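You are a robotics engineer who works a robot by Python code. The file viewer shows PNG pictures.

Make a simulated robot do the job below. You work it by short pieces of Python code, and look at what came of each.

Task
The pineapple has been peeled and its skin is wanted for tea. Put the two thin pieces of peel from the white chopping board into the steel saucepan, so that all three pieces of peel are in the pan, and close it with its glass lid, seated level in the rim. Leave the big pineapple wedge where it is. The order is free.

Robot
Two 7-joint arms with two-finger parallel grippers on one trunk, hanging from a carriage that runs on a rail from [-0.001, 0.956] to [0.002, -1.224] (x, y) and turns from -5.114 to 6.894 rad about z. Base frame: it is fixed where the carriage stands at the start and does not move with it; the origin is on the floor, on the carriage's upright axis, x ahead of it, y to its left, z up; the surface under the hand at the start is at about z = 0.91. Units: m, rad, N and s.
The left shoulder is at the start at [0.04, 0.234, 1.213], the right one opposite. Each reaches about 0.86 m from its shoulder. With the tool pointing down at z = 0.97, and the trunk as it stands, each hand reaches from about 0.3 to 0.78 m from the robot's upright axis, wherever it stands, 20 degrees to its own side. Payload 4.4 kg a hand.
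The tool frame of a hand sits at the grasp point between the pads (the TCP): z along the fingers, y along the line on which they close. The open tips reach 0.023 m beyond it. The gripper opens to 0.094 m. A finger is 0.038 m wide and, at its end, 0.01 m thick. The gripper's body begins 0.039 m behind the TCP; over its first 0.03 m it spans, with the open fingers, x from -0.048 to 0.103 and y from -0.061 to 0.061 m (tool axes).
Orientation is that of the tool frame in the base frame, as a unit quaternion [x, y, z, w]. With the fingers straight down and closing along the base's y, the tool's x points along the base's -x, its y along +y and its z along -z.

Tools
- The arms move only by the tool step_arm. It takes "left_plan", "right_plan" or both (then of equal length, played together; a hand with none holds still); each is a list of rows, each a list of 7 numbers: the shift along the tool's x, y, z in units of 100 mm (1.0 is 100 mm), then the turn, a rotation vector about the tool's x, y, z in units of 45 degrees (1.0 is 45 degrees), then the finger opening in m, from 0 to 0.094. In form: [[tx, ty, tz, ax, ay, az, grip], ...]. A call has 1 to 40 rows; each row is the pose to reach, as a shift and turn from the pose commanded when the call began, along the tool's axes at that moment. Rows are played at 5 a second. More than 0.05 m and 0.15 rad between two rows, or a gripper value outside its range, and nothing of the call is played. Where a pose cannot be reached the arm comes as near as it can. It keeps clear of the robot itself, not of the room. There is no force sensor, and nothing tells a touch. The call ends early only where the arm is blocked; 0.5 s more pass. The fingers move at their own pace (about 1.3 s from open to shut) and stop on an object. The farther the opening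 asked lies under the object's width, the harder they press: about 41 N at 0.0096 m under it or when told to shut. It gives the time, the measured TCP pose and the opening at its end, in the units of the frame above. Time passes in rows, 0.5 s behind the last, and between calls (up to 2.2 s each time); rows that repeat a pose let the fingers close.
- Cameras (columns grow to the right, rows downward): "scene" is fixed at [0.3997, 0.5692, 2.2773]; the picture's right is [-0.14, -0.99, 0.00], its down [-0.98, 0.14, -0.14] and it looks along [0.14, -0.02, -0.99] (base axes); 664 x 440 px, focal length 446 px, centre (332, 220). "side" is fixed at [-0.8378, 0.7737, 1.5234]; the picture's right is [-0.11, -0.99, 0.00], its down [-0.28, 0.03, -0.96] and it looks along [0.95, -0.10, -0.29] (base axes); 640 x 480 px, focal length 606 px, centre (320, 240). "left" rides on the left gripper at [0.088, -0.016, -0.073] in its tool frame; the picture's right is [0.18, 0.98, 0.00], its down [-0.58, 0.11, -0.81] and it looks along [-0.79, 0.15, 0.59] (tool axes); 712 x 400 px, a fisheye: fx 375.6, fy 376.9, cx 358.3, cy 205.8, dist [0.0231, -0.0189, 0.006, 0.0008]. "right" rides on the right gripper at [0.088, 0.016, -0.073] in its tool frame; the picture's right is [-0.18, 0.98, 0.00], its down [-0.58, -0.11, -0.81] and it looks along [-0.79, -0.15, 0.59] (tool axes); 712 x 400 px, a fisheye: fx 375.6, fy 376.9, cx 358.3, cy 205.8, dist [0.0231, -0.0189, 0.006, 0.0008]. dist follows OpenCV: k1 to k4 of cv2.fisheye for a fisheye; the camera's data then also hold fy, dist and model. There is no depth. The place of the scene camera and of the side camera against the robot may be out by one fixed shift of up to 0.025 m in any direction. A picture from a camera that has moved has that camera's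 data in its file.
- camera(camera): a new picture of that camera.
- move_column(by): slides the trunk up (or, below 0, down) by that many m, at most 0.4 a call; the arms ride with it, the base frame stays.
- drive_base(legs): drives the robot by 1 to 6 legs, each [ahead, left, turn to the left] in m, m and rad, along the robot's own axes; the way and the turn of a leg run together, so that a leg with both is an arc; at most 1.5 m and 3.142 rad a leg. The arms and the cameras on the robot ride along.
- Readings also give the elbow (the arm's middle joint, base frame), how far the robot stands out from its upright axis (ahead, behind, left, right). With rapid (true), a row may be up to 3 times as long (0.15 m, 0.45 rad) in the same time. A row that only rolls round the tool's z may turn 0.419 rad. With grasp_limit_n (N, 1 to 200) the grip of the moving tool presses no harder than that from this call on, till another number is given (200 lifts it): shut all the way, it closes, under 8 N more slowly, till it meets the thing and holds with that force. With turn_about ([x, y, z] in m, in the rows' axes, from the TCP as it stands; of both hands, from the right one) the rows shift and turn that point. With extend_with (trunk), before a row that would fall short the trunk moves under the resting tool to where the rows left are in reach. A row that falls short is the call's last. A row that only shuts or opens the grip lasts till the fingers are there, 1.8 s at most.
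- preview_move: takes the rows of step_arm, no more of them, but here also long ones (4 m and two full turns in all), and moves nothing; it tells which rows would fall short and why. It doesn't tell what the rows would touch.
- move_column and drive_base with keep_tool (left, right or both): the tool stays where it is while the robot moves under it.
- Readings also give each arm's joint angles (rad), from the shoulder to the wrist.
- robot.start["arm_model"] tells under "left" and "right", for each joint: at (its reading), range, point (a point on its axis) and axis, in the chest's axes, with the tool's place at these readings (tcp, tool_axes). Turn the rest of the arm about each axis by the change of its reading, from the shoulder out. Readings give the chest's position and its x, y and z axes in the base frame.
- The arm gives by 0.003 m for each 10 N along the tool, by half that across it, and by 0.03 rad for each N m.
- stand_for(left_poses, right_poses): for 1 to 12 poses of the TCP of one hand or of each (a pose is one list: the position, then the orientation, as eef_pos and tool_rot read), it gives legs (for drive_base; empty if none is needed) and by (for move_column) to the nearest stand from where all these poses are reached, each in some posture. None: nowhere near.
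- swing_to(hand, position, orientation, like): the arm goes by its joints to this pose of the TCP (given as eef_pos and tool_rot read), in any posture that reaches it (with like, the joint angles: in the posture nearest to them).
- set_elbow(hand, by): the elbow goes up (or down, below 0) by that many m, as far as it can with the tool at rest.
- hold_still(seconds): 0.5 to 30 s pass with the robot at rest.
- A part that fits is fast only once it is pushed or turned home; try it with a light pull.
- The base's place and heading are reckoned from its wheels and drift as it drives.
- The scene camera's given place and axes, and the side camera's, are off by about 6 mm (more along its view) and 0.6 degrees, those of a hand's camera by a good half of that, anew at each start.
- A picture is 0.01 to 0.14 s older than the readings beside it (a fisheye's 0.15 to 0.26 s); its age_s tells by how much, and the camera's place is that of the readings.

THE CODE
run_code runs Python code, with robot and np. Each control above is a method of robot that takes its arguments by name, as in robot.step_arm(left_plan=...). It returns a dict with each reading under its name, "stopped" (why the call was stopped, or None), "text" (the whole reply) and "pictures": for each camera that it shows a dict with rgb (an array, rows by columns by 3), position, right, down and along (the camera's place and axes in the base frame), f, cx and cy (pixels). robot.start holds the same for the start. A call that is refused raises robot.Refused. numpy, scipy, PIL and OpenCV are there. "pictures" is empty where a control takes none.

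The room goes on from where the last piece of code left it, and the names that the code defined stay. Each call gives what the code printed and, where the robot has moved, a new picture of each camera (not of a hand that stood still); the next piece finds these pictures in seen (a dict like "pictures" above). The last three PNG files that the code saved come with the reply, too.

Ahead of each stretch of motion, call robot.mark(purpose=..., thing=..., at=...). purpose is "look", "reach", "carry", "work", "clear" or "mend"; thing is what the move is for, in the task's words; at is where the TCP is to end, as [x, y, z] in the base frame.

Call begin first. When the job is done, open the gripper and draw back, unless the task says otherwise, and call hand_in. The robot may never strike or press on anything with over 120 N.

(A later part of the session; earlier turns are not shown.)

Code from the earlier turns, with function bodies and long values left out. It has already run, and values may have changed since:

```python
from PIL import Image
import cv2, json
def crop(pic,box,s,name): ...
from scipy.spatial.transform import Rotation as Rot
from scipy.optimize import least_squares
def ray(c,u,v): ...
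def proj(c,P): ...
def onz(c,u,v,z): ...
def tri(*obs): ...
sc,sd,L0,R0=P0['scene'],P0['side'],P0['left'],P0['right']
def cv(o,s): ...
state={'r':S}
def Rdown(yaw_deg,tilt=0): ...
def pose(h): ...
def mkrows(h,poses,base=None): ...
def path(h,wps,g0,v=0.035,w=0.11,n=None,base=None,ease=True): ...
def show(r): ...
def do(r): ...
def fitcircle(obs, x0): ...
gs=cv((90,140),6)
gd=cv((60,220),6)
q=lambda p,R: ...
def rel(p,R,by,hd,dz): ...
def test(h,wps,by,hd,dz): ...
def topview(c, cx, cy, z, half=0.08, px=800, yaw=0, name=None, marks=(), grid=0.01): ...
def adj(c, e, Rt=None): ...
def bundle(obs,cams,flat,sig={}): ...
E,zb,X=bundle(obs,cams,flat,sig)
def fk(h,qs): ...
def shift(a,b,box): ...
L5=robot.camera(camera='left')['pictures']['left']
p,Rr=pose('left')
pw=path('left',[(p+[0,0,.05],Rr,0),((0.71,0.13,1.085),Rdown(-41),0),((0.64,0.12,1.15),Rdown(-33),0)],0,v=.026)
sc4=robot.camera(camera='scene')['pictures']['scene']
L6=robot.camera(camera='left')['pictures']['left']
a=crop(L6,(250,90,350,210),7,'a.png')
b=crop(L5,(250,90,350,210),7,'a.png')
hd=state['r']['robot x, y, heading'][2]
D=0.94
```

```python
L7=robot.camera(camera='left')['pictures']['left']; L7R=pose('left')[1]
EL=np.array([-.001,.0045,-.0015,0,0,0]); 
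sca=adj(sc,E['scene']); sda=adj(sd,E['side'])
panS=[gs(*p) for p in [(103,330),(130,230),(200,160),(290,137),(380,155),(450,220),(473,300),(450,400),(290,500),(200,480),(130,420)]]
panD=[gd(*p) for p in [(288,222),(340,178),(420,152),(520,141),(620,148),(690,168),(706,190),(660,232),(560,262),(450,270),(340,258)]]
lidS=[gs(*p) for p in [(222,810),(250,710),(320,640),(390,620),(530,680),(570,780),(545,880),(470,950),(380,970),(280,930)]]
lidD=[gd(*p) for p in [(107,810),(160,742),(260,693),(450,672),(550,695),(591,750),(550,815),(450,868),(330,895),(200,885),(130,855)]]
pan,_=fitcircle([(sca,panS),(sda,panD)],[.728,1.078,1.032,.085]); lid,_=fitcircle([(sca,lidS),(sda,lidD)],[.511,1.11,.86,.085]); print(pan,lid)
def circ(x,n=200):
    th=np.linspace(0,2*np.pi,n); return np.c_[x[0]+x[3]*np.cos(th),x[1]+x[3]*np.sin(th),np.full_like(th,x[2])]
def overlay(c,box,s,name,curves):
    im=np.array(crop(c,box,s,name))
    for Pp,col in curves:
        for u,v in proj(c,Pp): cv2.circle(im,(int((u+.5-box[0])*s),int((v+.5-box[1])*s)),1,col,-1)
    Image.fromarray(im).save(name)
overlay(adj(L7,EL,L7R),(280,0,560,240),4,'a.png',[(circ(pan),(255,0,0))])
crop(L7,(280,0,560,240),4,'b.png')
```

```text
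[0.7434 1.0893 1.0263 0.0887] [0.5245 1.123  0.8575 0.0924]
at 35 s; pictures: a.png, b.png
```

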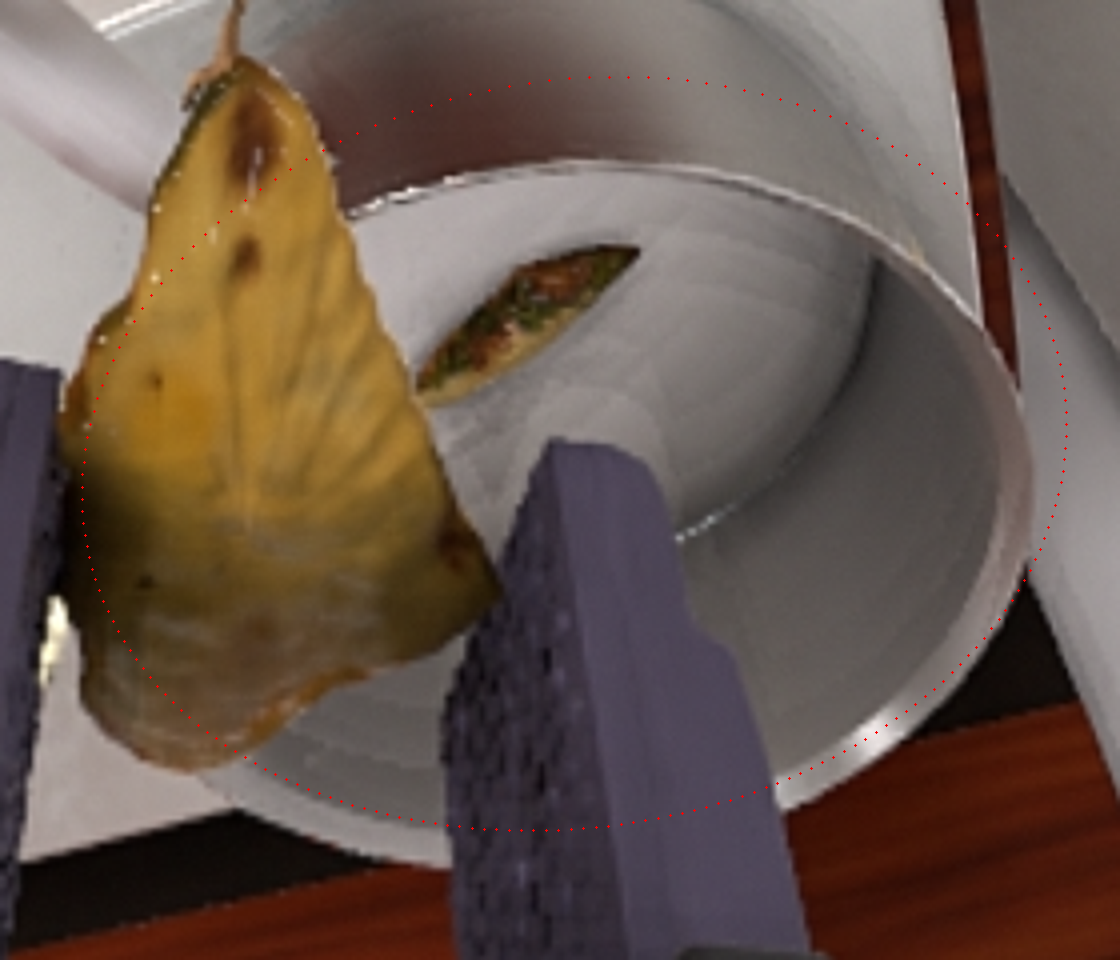

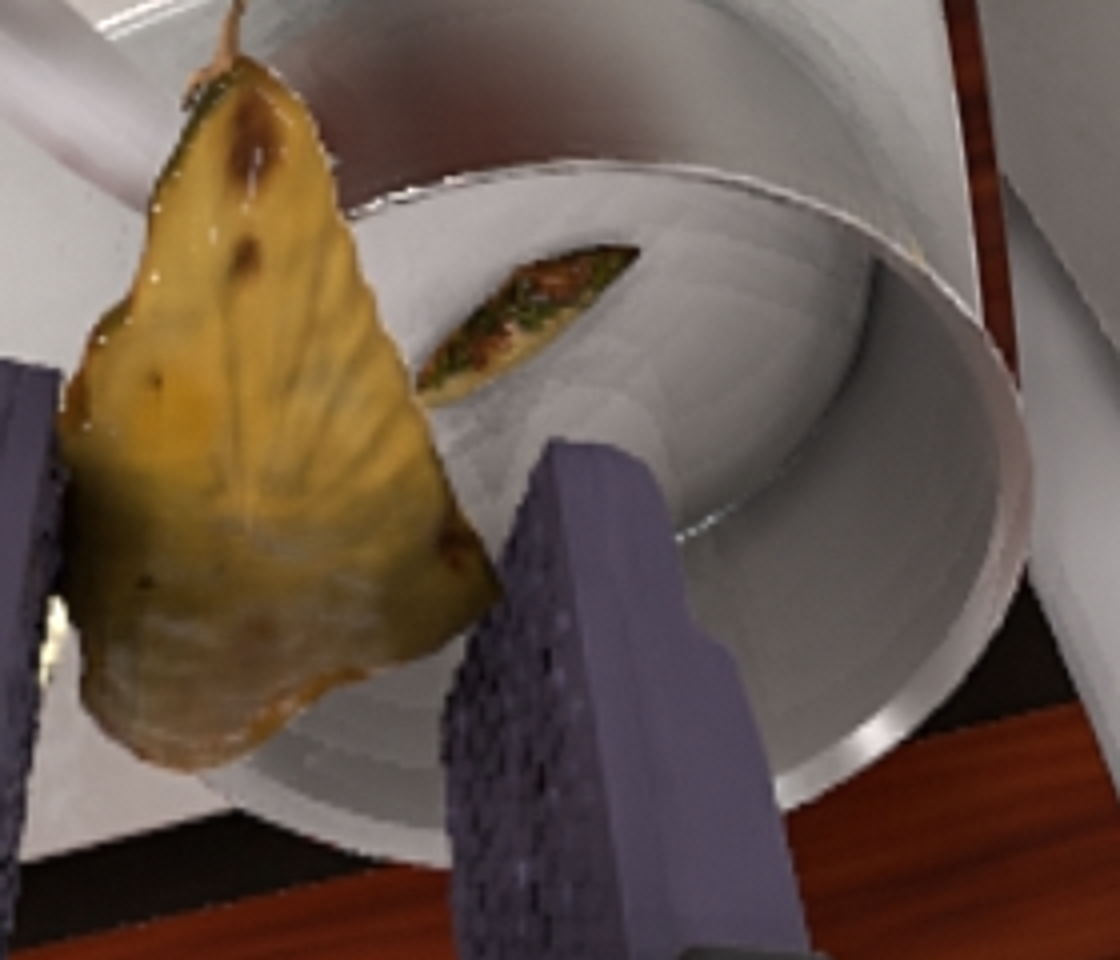

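```python
f9=cv((280,0),4)
panL=[f9(*p) for p in [(352,210),(450,177),(600,160),(720,170),(850,215),(960,296),(1015,385),(1035,490),(1025,580),(985,660),(900,745),(800,805),(440,868),(330,848),(240,812)]]
def fitc(obs,x0,fix={}):
    idx=[i for i in range(4) if i not in fix]
    def full(y):
        x=np.array(x0,float); x[idx]=y
        for k,v in fix.items(): x[k]=v
        return x
    def res(y):
        Pp=circ(full(y),2881); out=[]
        for c,uv in obs:
            qq=proj(c,Pp)
            for p in uv:
                i=np.argmin(np.linalg.norm(qq-p,axis=1)); t=qq[(i+1)%2880]-qq[(i-1)%2880]; t/=np.linalg.norm(t)
                out.append(t[0]*(p[1]-qq[i,1])-t[1]*(p[0]-qq[i,0]))
        return np.array(out)
    s=least_squares(res,np.array(x0,float)[idx],diff_step=1e-4); return full(s.x),s.fun.round(1)
c=adj(L7,EL,L7R)
for rad in (.087,.0885,.09): print(fitc([(c,panL)],pan,{3:rad}))
print(L7['position'],pose('left')[0]+L7R.apply([.088,-.016,-.073]))
pk=onz(c,*f9(640,250),.935); print(pk, tri((sca,*gs(305,377)),(sda,*gd(500,200))) , onz(sca,*gs(305,377),.935),onz(sca,*gs(420,318),.935))
```

```text
(array([0.7493, 1.0828, 1.0336, 0.087 ]), array([-0.3, -0. , -0.2,  0.3,  0.2,  0.4, -0.4, -0.8,  0.6,  0.8, -0.1,
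       -0.8, -0.5,  0.2,  0.6]))
(array([0.7526, 1.0823, 1.0303, 0.0885]), array([-0.3, -0. , -0.2,  0.3,  0.2,  0.4, -0.4, -0.8,  0.6,  0.8, -0.1,
       -0.8, -0.5,  0.2,  0.6]))
(array([0.7559, 1.0818, 1.0271, 0.09  ]), array([-0.3, -0. , -0.2,  0.3,  0.2,  0.4, -0.4, -0.8,  0.6,  0.8, -0.1,
       -0.8, -0.5,  0.2,  0.6]))
[0.5549 1.1086 1.2194] [0.5551 1.1099 1.2193]
[0.7495 1.1125 0.935 ] (array([0.7098, 1.0811, 1.0374]), array([0.0017, 0.0017])) [0.735 1.121 0.935] [0.7572 1.0602 0.935 ]
at 35 s; pictures: none, as the robot has not moved
```

```python
robot.mark(purpose='carry',thing='far piece of peel into the saucepan',at=[.752,1.082,.994])
Rr=Rdown(-32)
pw=path('left',[((0.715,1.080,1.125),Rr,0),((0.751,1.082,1.06),Rr,0),((0.752,1.082,0.994),Rr,0)],0,v=.024)
rows=mkrows('left',pw); pv=robot.preview_move(left_plan=rows); print(pv['text'])
if 'every row' in pv['text']:
    r=do(robot.step_arm(left_plan=rows))
    crop(robot.camera(camera='scene')['pictures']['scene'],(60,130,220,320),5,'a.png')
```

```text
every row is in reach
{'stopped': None, 'clock': 38.0, 'left_eef_pos': [0.7513, 1.081, 0.9949], 'left_tool_rot': [0.276, 0.961, 0.0, 0.0], 'left_width': 0.0389, 'left_joint angles': [-1.049, 2.34, 0.353, 1.281, 2.265, -0.976, 0.033], 'left_elbow': [0.5067, 1.2179, 1.3231], 'right_eef_pos': [0.4191, 0.518, 1.1261], 'right_tool_rot': [0.322, 0.947, -0.001, 0.001], 'right_width': 0.0376, 'right_joint angles': [1.595, 0.506, -1.396, 1.475, -1.569, 1.758, -2.079], 'right_elbow': [0.1144, 0.42, 1.2267], "left joints allow a turn about the tool's z of": [3.142, -3.142], 'trunk travel left (down, up)': [-0.35, 0.42], 'robot x, y, heading': [0.0034, 0.9516, -0.563], 'stands out': [0.642, 0.094, 0.582, 0.465], 'chest position': [-0.0021, 0.9526, 1.214]}
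at 38 s; pictures: scene, left, side, a.png
```

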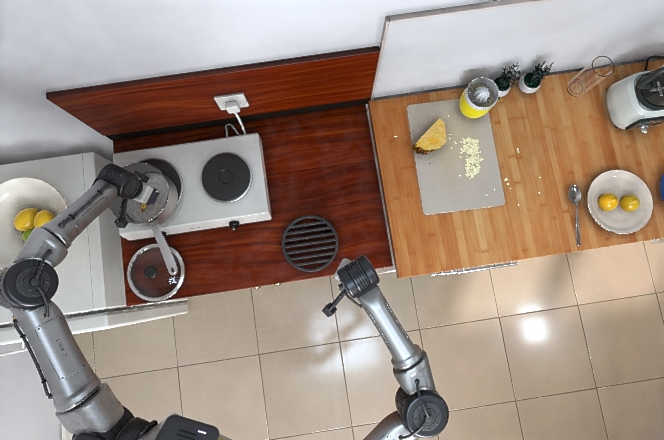

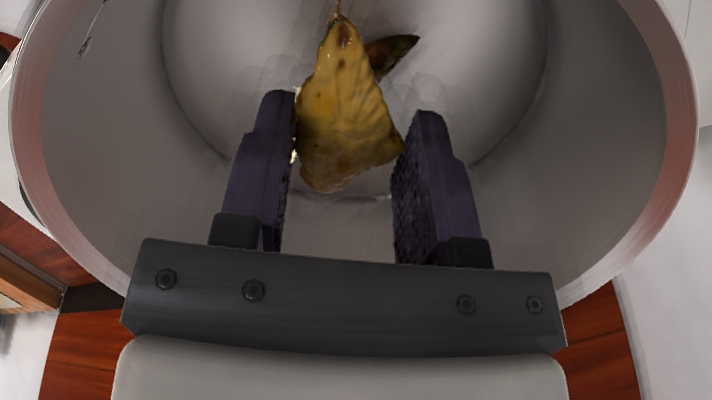

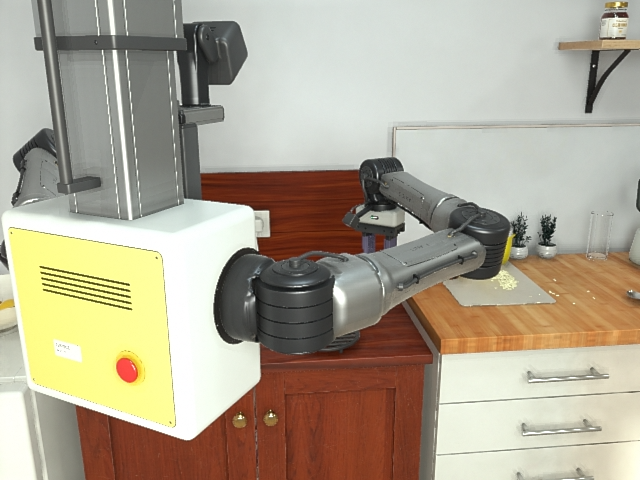

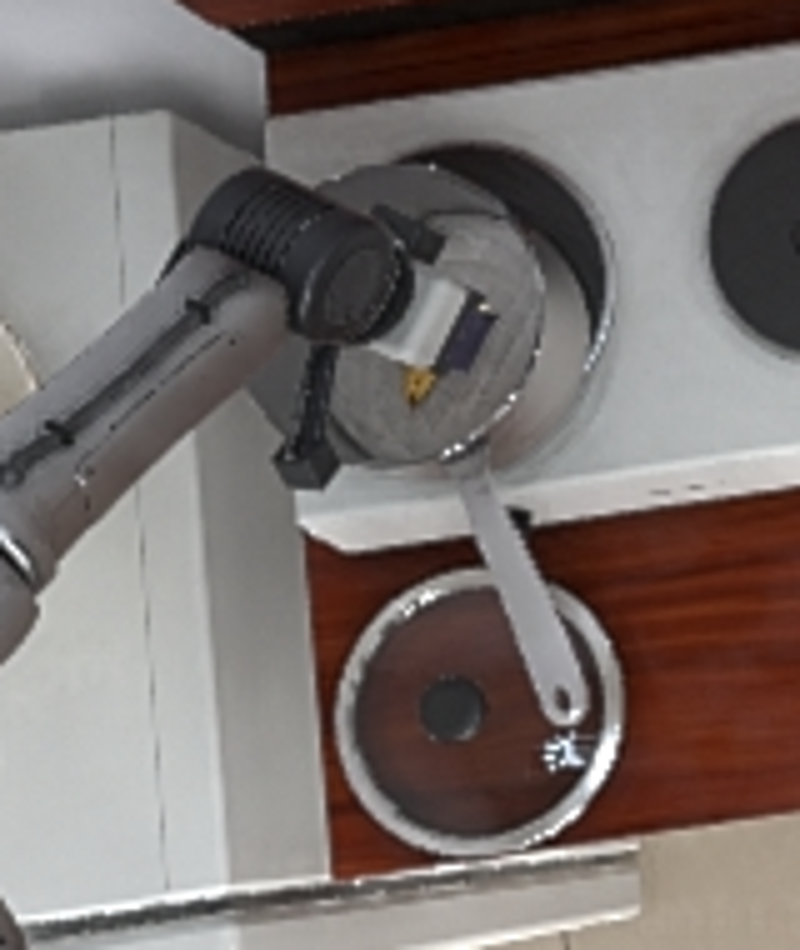

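```python
L8=robot.camera(camera='left')['pictures']['left']; L8R=pose('left')[1]
robot.mark(purpose='clear',thing='far piece of peel',at=[.62,1.12,1.14])
p,Rr=pose('left'); g=.06
pw=[(p,Rr,g)]+path('left',[(p+[0,0,.075],Rr,g),((0.70,1.095,1.125),Rr,g),((0.62,1.12,1.14),Rr,g)],g,v=.032)
rows=mkrows('left',pw); pv=robot.preview_move(left_plan=rows); print(pv['text'])
if 'every row' in pv['text']:
    r=do(robot.step_arm(left_plan=rows))
    L9=robot.camera(camera='left')['pictures']['left']; L9R=pose('left')[1]
    crop(L9,(200,0,560,260),3,'a.png')
for hd in (.45,.55,.65):
    Z=Rot.from_euler('z',-.563-hd); o=np.array([0.003,.9516,0])
    w=[(Z.apply(np.array(x)-o)+o,Z*Rdown(25),0) for x in [(.752,1.082,1.11),(.752,1.082,.994)]]
    print(hd,robot.preview_move(right_plan=mkrows('right',path('right',w,0)))['text'])
```

```text
every row is in reach
{'stopped': None, 'clock': 41.0, 'left_eef_pos': [0.6184, 1.1215, 1.1404], 'left_tool_rot': [0.276, 0.961, 0.0, 0.001], 'left_width': 0.0602, 'left_joint angles': [-0.295, 2.215, 0.047, 1.862, 2.119, -1.148, 0.29], 'left_elbow': [0.3979, 1.3322, 1.4199], 'right_eef_pos': [0.4192, 0.518, 1.1262], 'right_tool_rot': [0.322, 0.947, -0.001, 0.001], 'right_width': 0.0376, 'right_joint angles': [1.599, 0.506, -1.396, 1.473, -1.566, 1.761, -2.08], 'right_elbow': [0.1143, 0.4187, 1.2268], "left joints allow a turn about the tool's z of": [3.316, -2.967], 'trunk travel left (down, up)': [-0.35, 0.42], 'robot x, y, heading': [0.0034, 0.9516, -0.563], 'stands out': [0.642, 0.094, 0.612, 0.465], 'chest position': [-0.0018, 0.9535, 1.2117]}
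0.45 every row is in reach
0.55 every row is in reach
0.65 every row is in reach
at 41 s; pictures: scene, left, side, a.png
```

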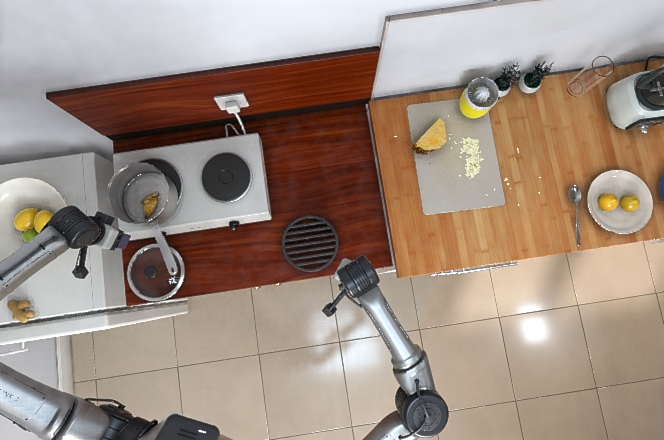

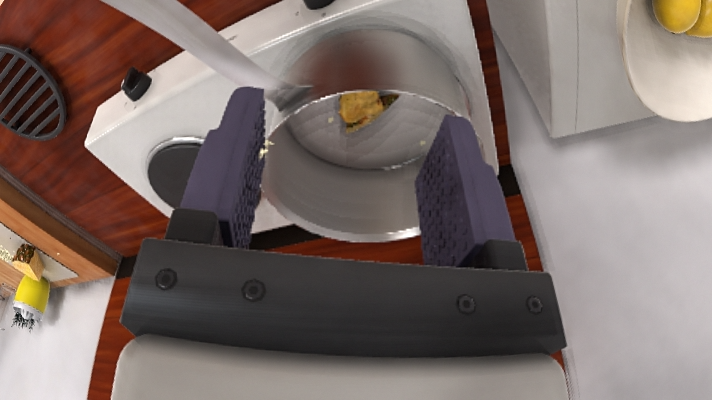

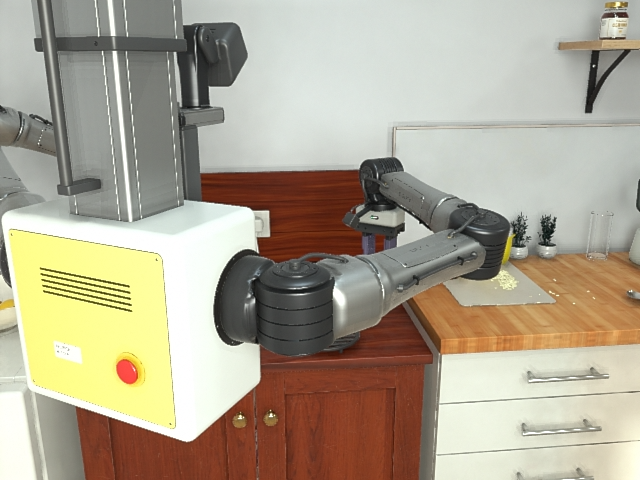

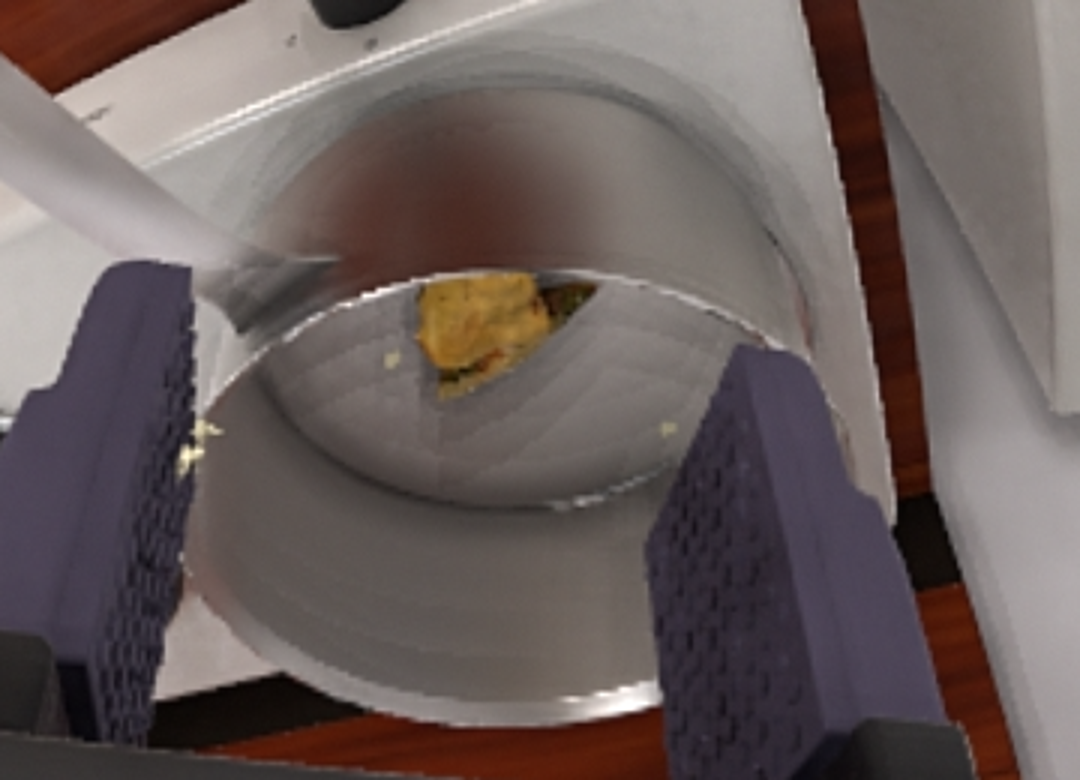

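```python
robot.mark(purpose='carry',thing='near piece of peel into the saucepan',at=[.752,1.082,.994])
r=do(robot.drive_base(legs=[[0,0,1.08]]))
R7=robot.camera(camera='right')['pictures']['right']; R7R=pose('right')[1]
ER=np.array([-.004,-.0015,0,0,0,0])
pan1=np.array([.752,1.082,1.03,.0885])
overlay(adj(R7,ER,R7R),(160,0,520,260),3,'a.png',[(circ(pan1),(255,0,0))])
```

```text
{'stopped': None, 'clock': 44.1, 'left_eef_pos': [0.1829, 1.5686, 1.1389], 'left_tool_rot': [-0.226, 0.974, 0.001, 0.0], 'left_width': 0.0602, 'left_joint angles': [-0.297, 2.215, 0.049, 1.861, 2.121, -1.15, 0.288], 'left_elbow': [-0.1124, 1.4919, 1.4194], 'right_eef_pos': [0.5905, 1.0813, 1.1267], 'right_tool_rot': [-0.18, 0.984, 0.0, 0.001], 'right_width': 0.0376, 'right_joint angles': [1.599, 0.506, -1.396, 1.473, -1.566, 1.761, -2.08], 'right_elbow': [0.5114, 0.7701, 1.2266], 'trunk travel left (down, up)': [-0.349, 0.421], 'robot x, y, heading': [-0.0034, 0.9526, 0.447], 'stands out': [0.642, 0.094, 0.612, 0.465], 'chest position': [-0.0016, 0.9533, 1.2117]}
at 44 s; pictures: scene, right, left, side, a.png
```

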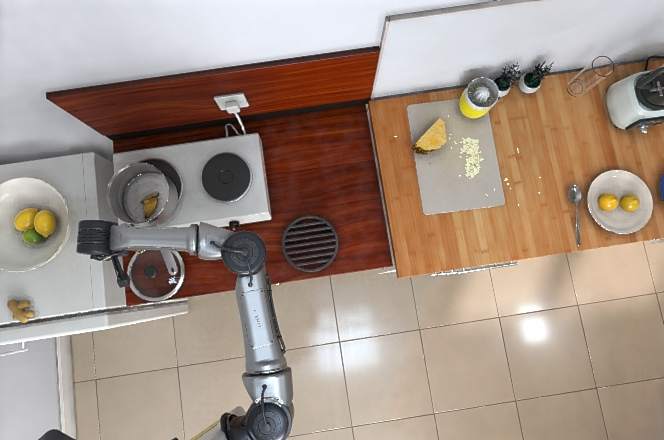

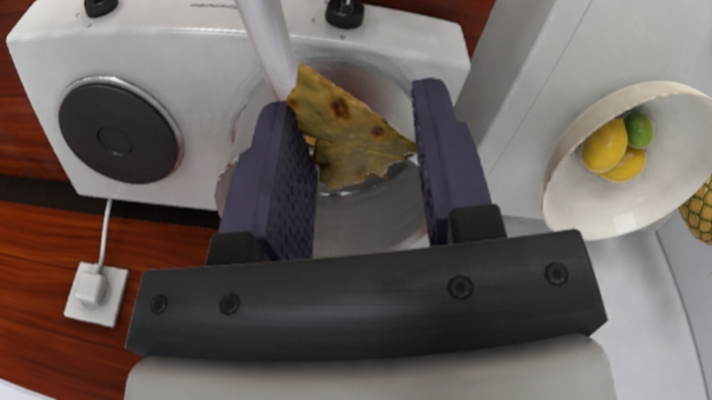

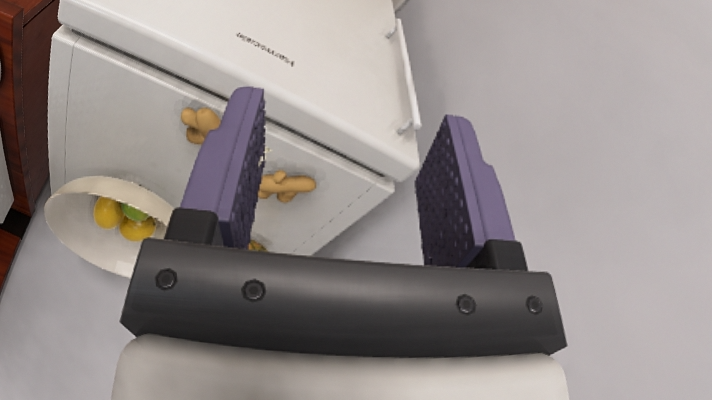

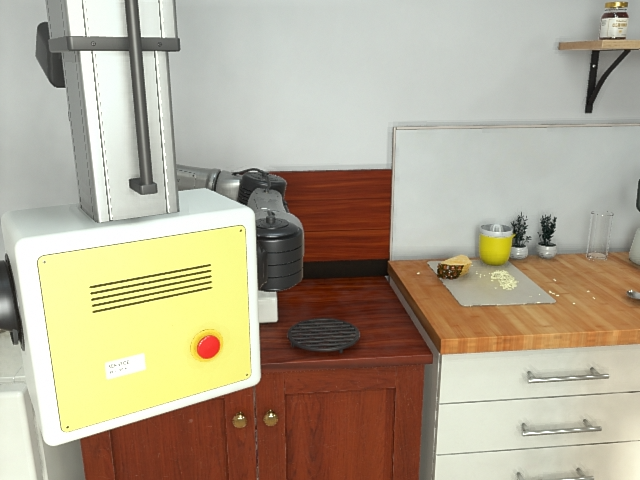

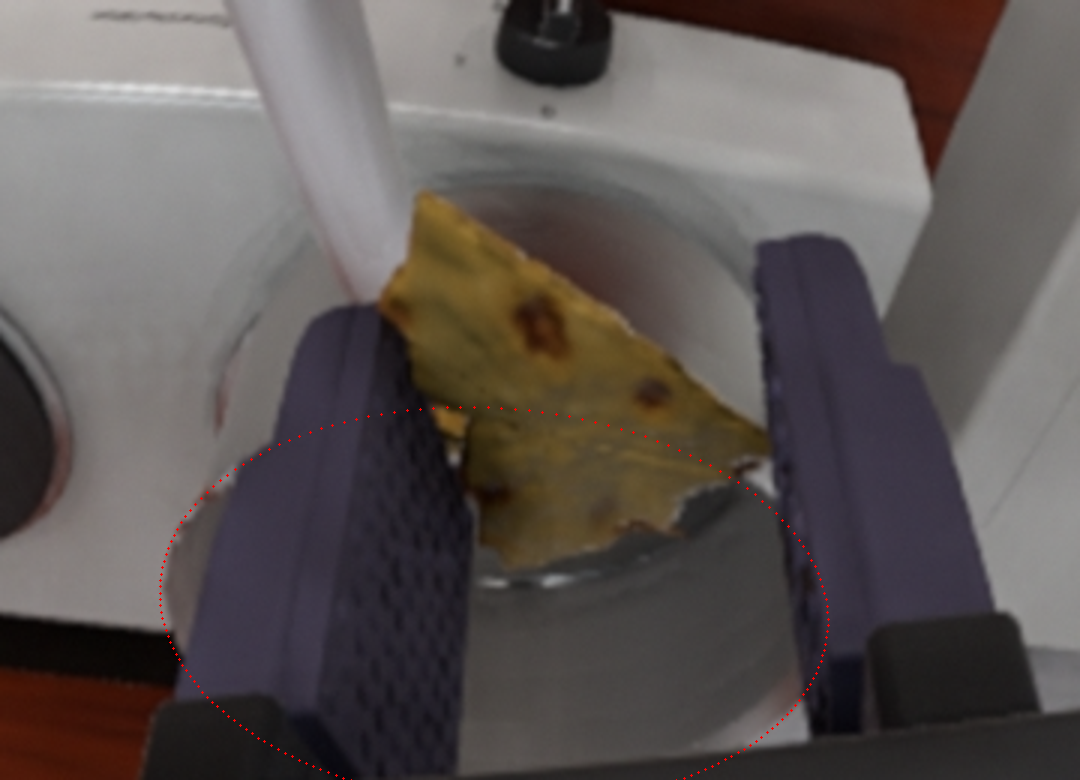

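```python
Rr=Rdown(20)
pw=path('right',[((0.70,1.083,1.112),Rr,0),((0.746,1.084,1.06),Rr,0),((0.748,1.084,0.997),Rr,0)],0,v=.026)
rows=mkrows('right',pw); pv=robot.preview_move(right_plan=rows); print(pv['text'])
if 'every row' in pv['text']:
    r=do(robot.step_arm(right_plan=rows))
    crop(robot.camera(camera='scene')['pictures']['scene'],(60,130,220,320),5,'a.png')
```

```text
every row is in reach
{'stopped': None, 'clock': 46.9, 'left_eef_pos': [0.1826, 1.569, 1.139], 'left_tool_rot': [-0.226, 0.974, 0.002, 0.0], 'left_width': 0.0602, 'left_joint angles': [-0.297, 2.215, 0.049, 1.861, 2.121, -1.15, 0.288], 'left_elbow': [-0.1124, 1.4919, 1.4194], 'right_eef_pos': [0.7468, 1.084, 0.9962], 'right_tool_rot': [-0.176, 0.984, -0.001, -0.002], 'right_width': 0.0376, 'right_joint angles': [1.471, 0.197, -1.473, 0.501, -1.684, 1.525, -2.738], 'right_elbow': [0.4883, 0.8843, 1.1755], "right joints allow a turn about the tool's z of": [5.76, -0.175], 'trunk travel left (down, up)': [-0.349, 0.421], 'robot x, y, heading': [-0.0034, 0.9527, 0.447], 'stands out': [0.78, 0.094, 0.612, 0.344], 'chest position': [-0.0017, 0.9535, 1.2117]}
at 47 s; pictures: scene, right, side, a.png
```

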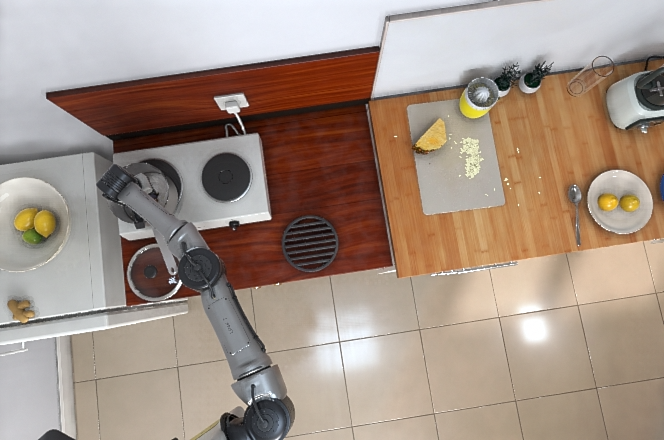

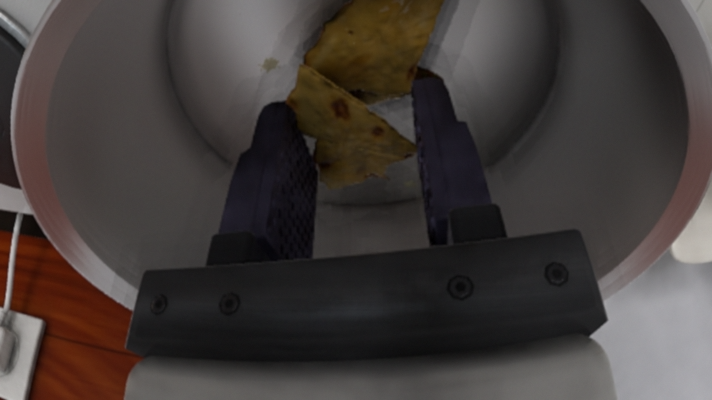

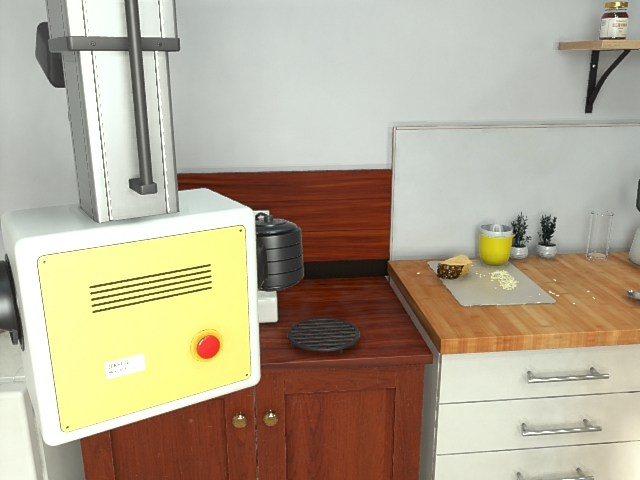

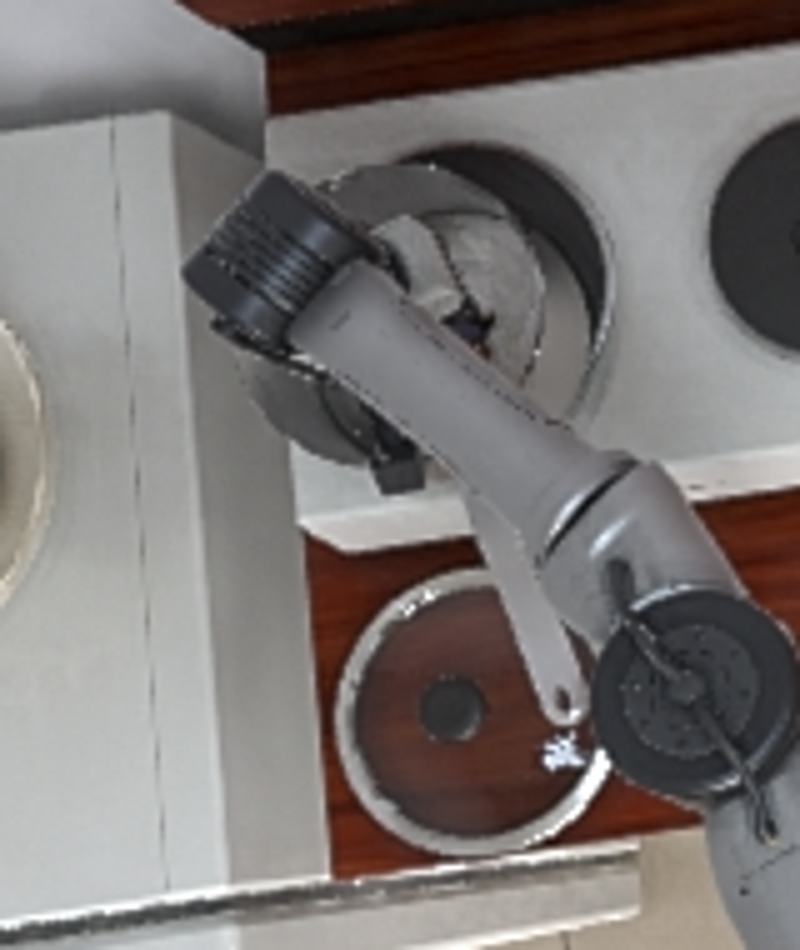

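```python
R8=robot.camera(camera='right')['pictures']['right']; R8R=pose('right')[1]
robot.mark(purpose='clear',thing='near piece of peel',at=[.59,1.05,1.15])
p,Rr=pose('right'); g=.06
pw=[(p,Rr,g)]+path('right',[(p+[-.003,0,.075],Rr,g),((0.69,1.075,1.13),Rr,.08),((0.59,1.05,1.15),Rr,.094)],g,v=.034)
rows=mkrows('right',pw); pv=robot.preview_move(right_plan=rows); print(pv['text'])
if 'every row' in pv['text']:
    r=do(robot.step_arm(right_plan=rows))
    R9=robot.camera(camera='right')['pictures']['right']; R9R=pose('right')[1]
    crop(R9,(200,0,560,260),3,'a.png')
    crop(robot.camera(camera='scene')['pictures']['scene'],(90,140,210,260),7,'b.png')
for hd in (-.25,-.35,-.45):
    Z=Rot.from_euler('z',.447-hd); o=np.array([-0.003,.9527,0])
    w=[(Z.apply(np.array(x)-o)+o,Z*Rdown(-25),0) for x in [(.49,1.16,1.0),(.533,1.116,.89),(.52,1.15,.95),(.52,1.16,1.12),(.752,1.082,1.12),(.752,1.082,1.06)]]
    print(hd,robot.preview_move(left_plan=mkrows('left',path('left',w,0)))['text'])
```

```text
every row is in reach
{'stopped': None, 'clock': 50.2, 'left_eef_pos': [0.1825, 1.569, 1.1389], 'left_tool_rot': [-0.226, 0.974, 0.001, 0.0], 'left_width': 0.0602, 'left_joint angles': [-0.298, 2.215, 0.049, 1.861, 2.121, -1.148, 0.288], 'left_elbow': [-0.1123, 1.4927, 1.4213], 'right_eef_pos': [0.5914, 1.0508, 1.152], 'right_tool_rot': [-0.172, 0.985, 0.002, -0.001], 'right_width': 0.0928, 'right_joint angles': [1.665, 0.583, -1.428, 1.531, -1.497, 1.766, -2.075], 'right_elbow': [0.5082, 0.74, 1.2464], "right joints allow a turn about the tool's z of": [5.061, -0.873], 'trunk travel left (down, up)': [-0.349, 0.421], 'robot x, y, heading': [-0.0034, 0.9527, 0.447], 'stands out': [0.63, 0.094, 0.612, 0.49], 'chest position': [-0.0017, 0.9535, 1.2122]}
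-0.25 left hand would fall short: row 24, 25, 26, 27, 28 (row 24: joint 1, 2 at its end (1 is at the shoulder); short by 0.027 m and 0.0 rad; another posture of the arm reaches the last pose; with extend_with the robot looks for a place from which the rows are in reach)
-0.35 left hand would fall short: row 26, 27 (row 26: joint 1, 2 at its end (1 is at the shoulder); short by 0.021 m and 0.0 rad; another posture of the arm reaches the last pose; with extend_with the robot looks for a place from which the rows are in reach)
-0.45 every row is in reach
at 50 s; pictures: scene, right, side, a.png, b.png
```

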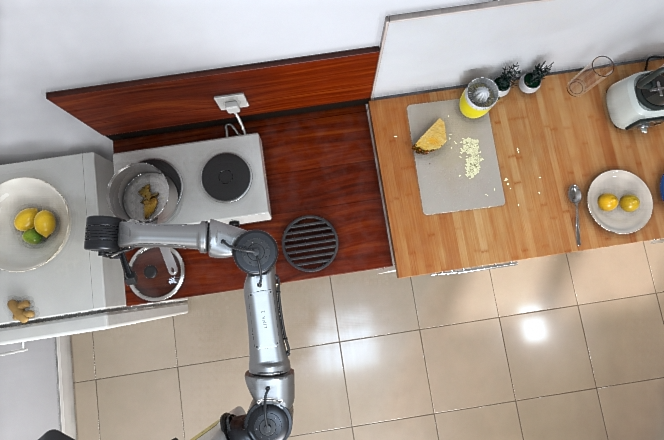

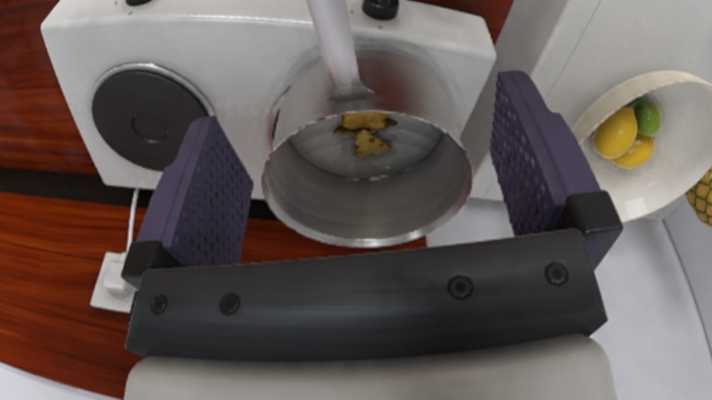

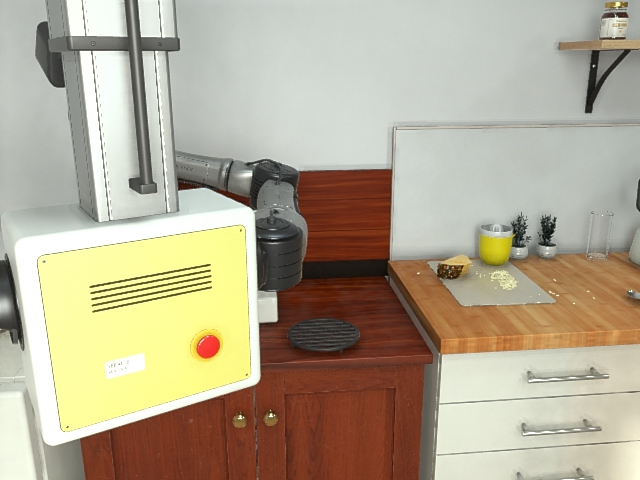

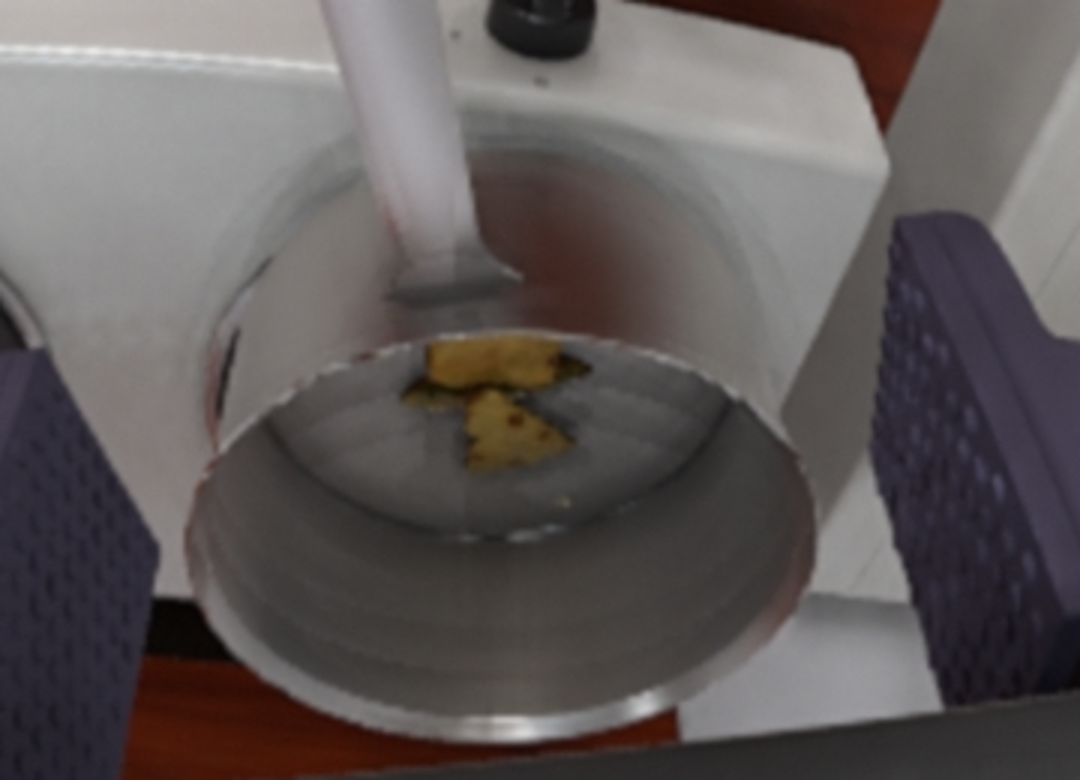

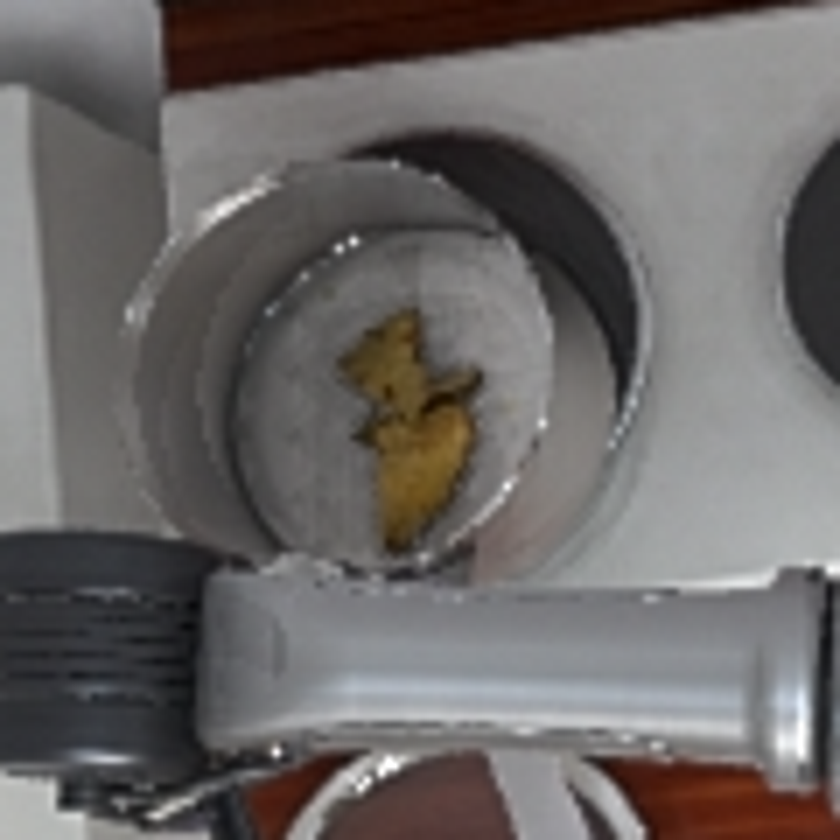

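```python
robot.mark(purpose='reach',thing='glass lid',at=[.533,1.116,.90])
r=do(robot.drive_base(legs=[[0,0,-1.06]]))
LA=robot.camera(camera='left')['pictures']['left']; LAR=pose('left')[1]
Rr=Rdown(-32)
pw=path('left',[((0.52,1.155,1.10),Rr,.07),((0.485,1.15,0.995),Rr,.07)],.06,v=.03)
rows=mkrows('left',pw); pv=robot.preview_move(left_plan=rows); print(pv['text'])
overlay(adj(LA,EL,LAR),(200,0,560,260),3,'a.png',[(circ(pan1),(255,0,0))])
```

```text
{'stopped': None, 'clock': 53.2, 'left_eef_pos': [0.6283, 1.0812, 1.1395], 'left_tool_rot': [0.307, 0.952, 0.001, 0.0], 'left_width': 0.0602, 'left_joint angles': [-0.298, 2.217, 0.049, 1.861, 2.121, -1.15, 0.288], 'left_elbow': [0.421, 1.3048, 1.4208], 'right_eef_pos': [0.3634, 0.4762, 1.1507], 'right_tool_rot': [0.358, 0.934, 0.002, 0.0], 'right_width': 0.0928, 'right_joint angles': [1.662, 0.583, -1.428, 1.531, -1.497, 1.765, -2.077], 'right_elbow': [0.0554, 0.3983, 1.249], 'trunk travel left (down, up)': [-0.35, 0.42], 'robot x, y, heading': [-0.0014, 0.9539, -0.623], 'stands out': [0.63, 0.094, 0.611, 0.49], 'chest position': [-0.0017, 0.9533, 1.2122]}
every row is in reach
at 53 s; pictures: scene, right, left, side, a.png
```

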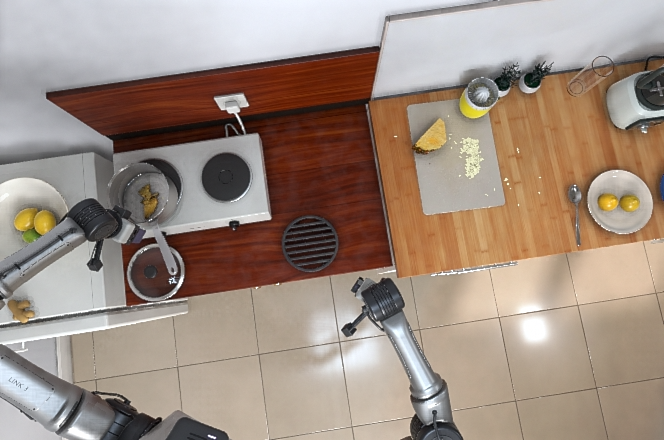

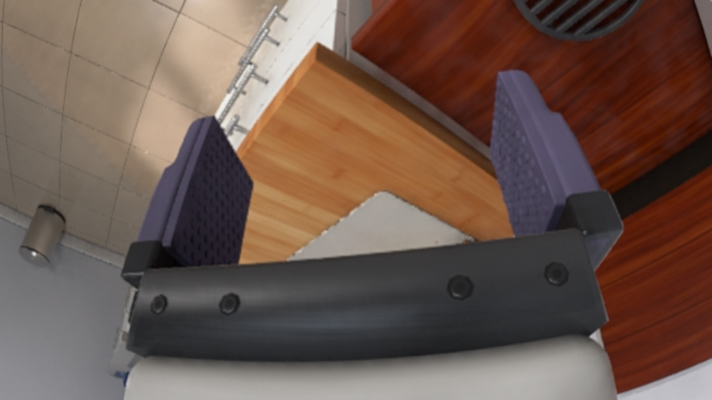

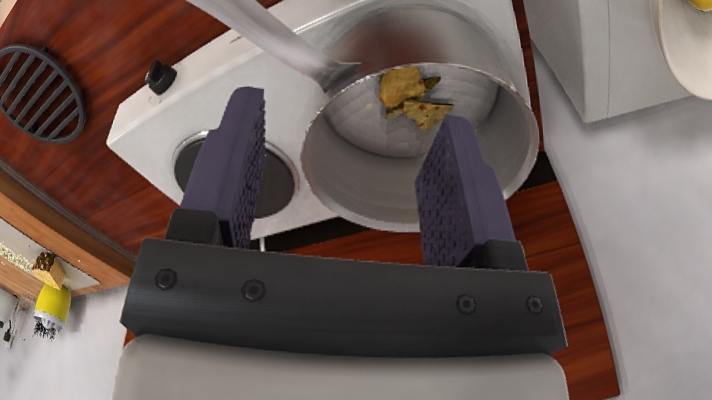

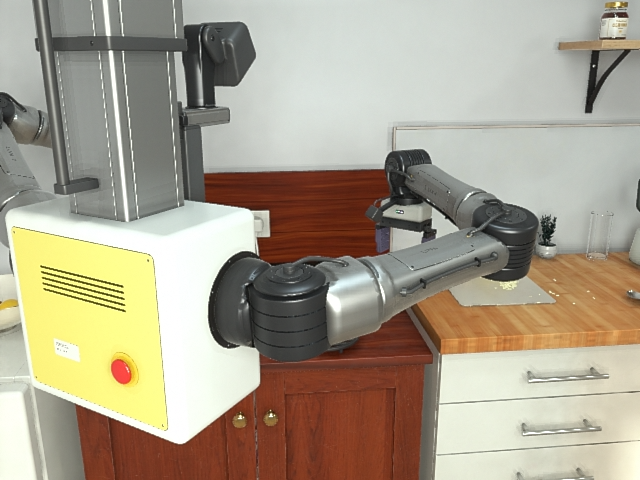

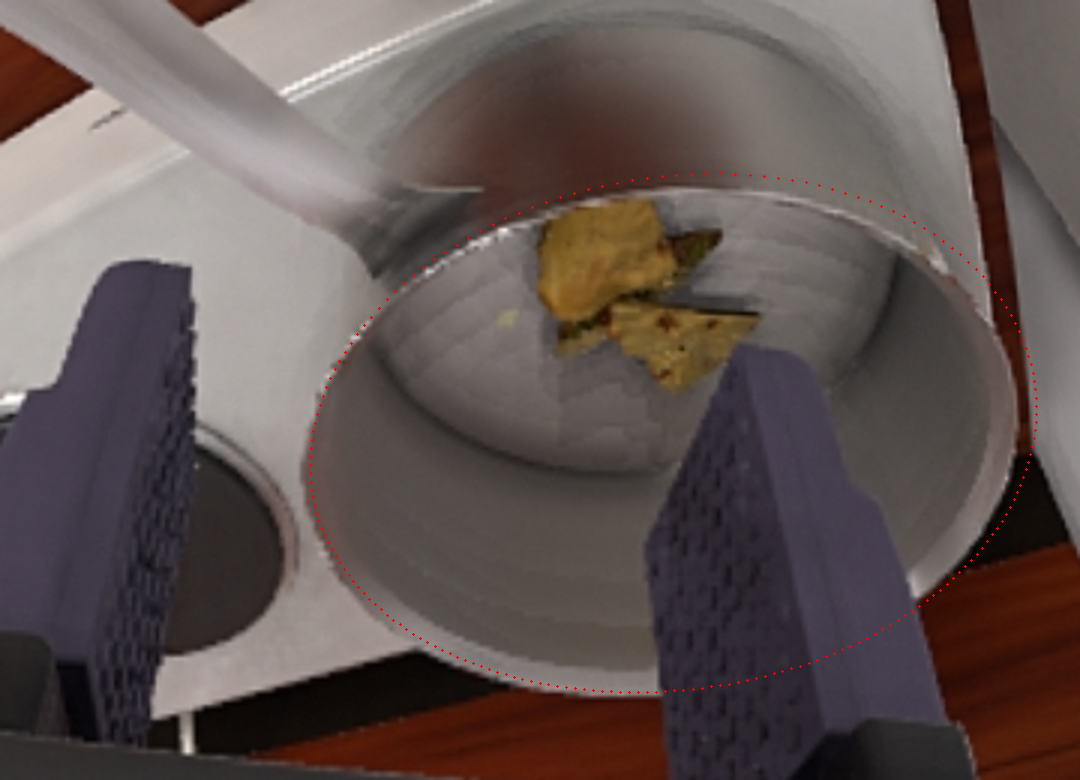

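```python
r=do(robot.step_arm(left_plan=rows))
LB=robot.camera(camera='left')['pictures']['left']; LBR=pose('left')[1]
Image.fromarray(LB['rgb']).resize((1424,800),Image.BICUBIC).save('a.png')
crop(LB,(290,20,430,160),7,'b.png')
crop(robot.camera(camera='scene')['pictures']['scene'],(60,160,220,340),5,'c.png')
```

```text
{'stopped': None, 'clock': 55.7, 'left_eef_pos': [0.4836, 1.1509, 0.9936], 'left_tool_rot': [0.277, 0.961, -0.002, 0.001], 'left_width': 0.07, 'left_joint angles': [0.002, 2.051, -0.56, 2.377, 1.543, -0.848, 0.744], 'left_elbow': [0.3884, 1.3809, 1.372], 'right_eef_pos': [0.3639, 0.4766, 1.1507], 'right_tool_rot': [0.358, 0.934, 0.002, 0.0], 'right_width': 0.0928, 'right_joint angles': [1.663, 0.583, -1.428, 1.529, -1.497, 1.765, -2.077], 'right_elbow': [0.0554, 0.3983, 1.249], "left joints allow a turn about the tool's z of": [3.665, -2.269], 'trunk travel left (down, up)': [-0.35, 0.42], 'robot x, y, heading': [-0.0014, 0.9539, -0.623], 'stands out': [0.63, 0.094, 0.656, 0.49], 'chest position': [-0.0016, 0.9531, 1.2131]}
at 56 s; pictures: scene, left, side, a.png, b.png, c.png
```

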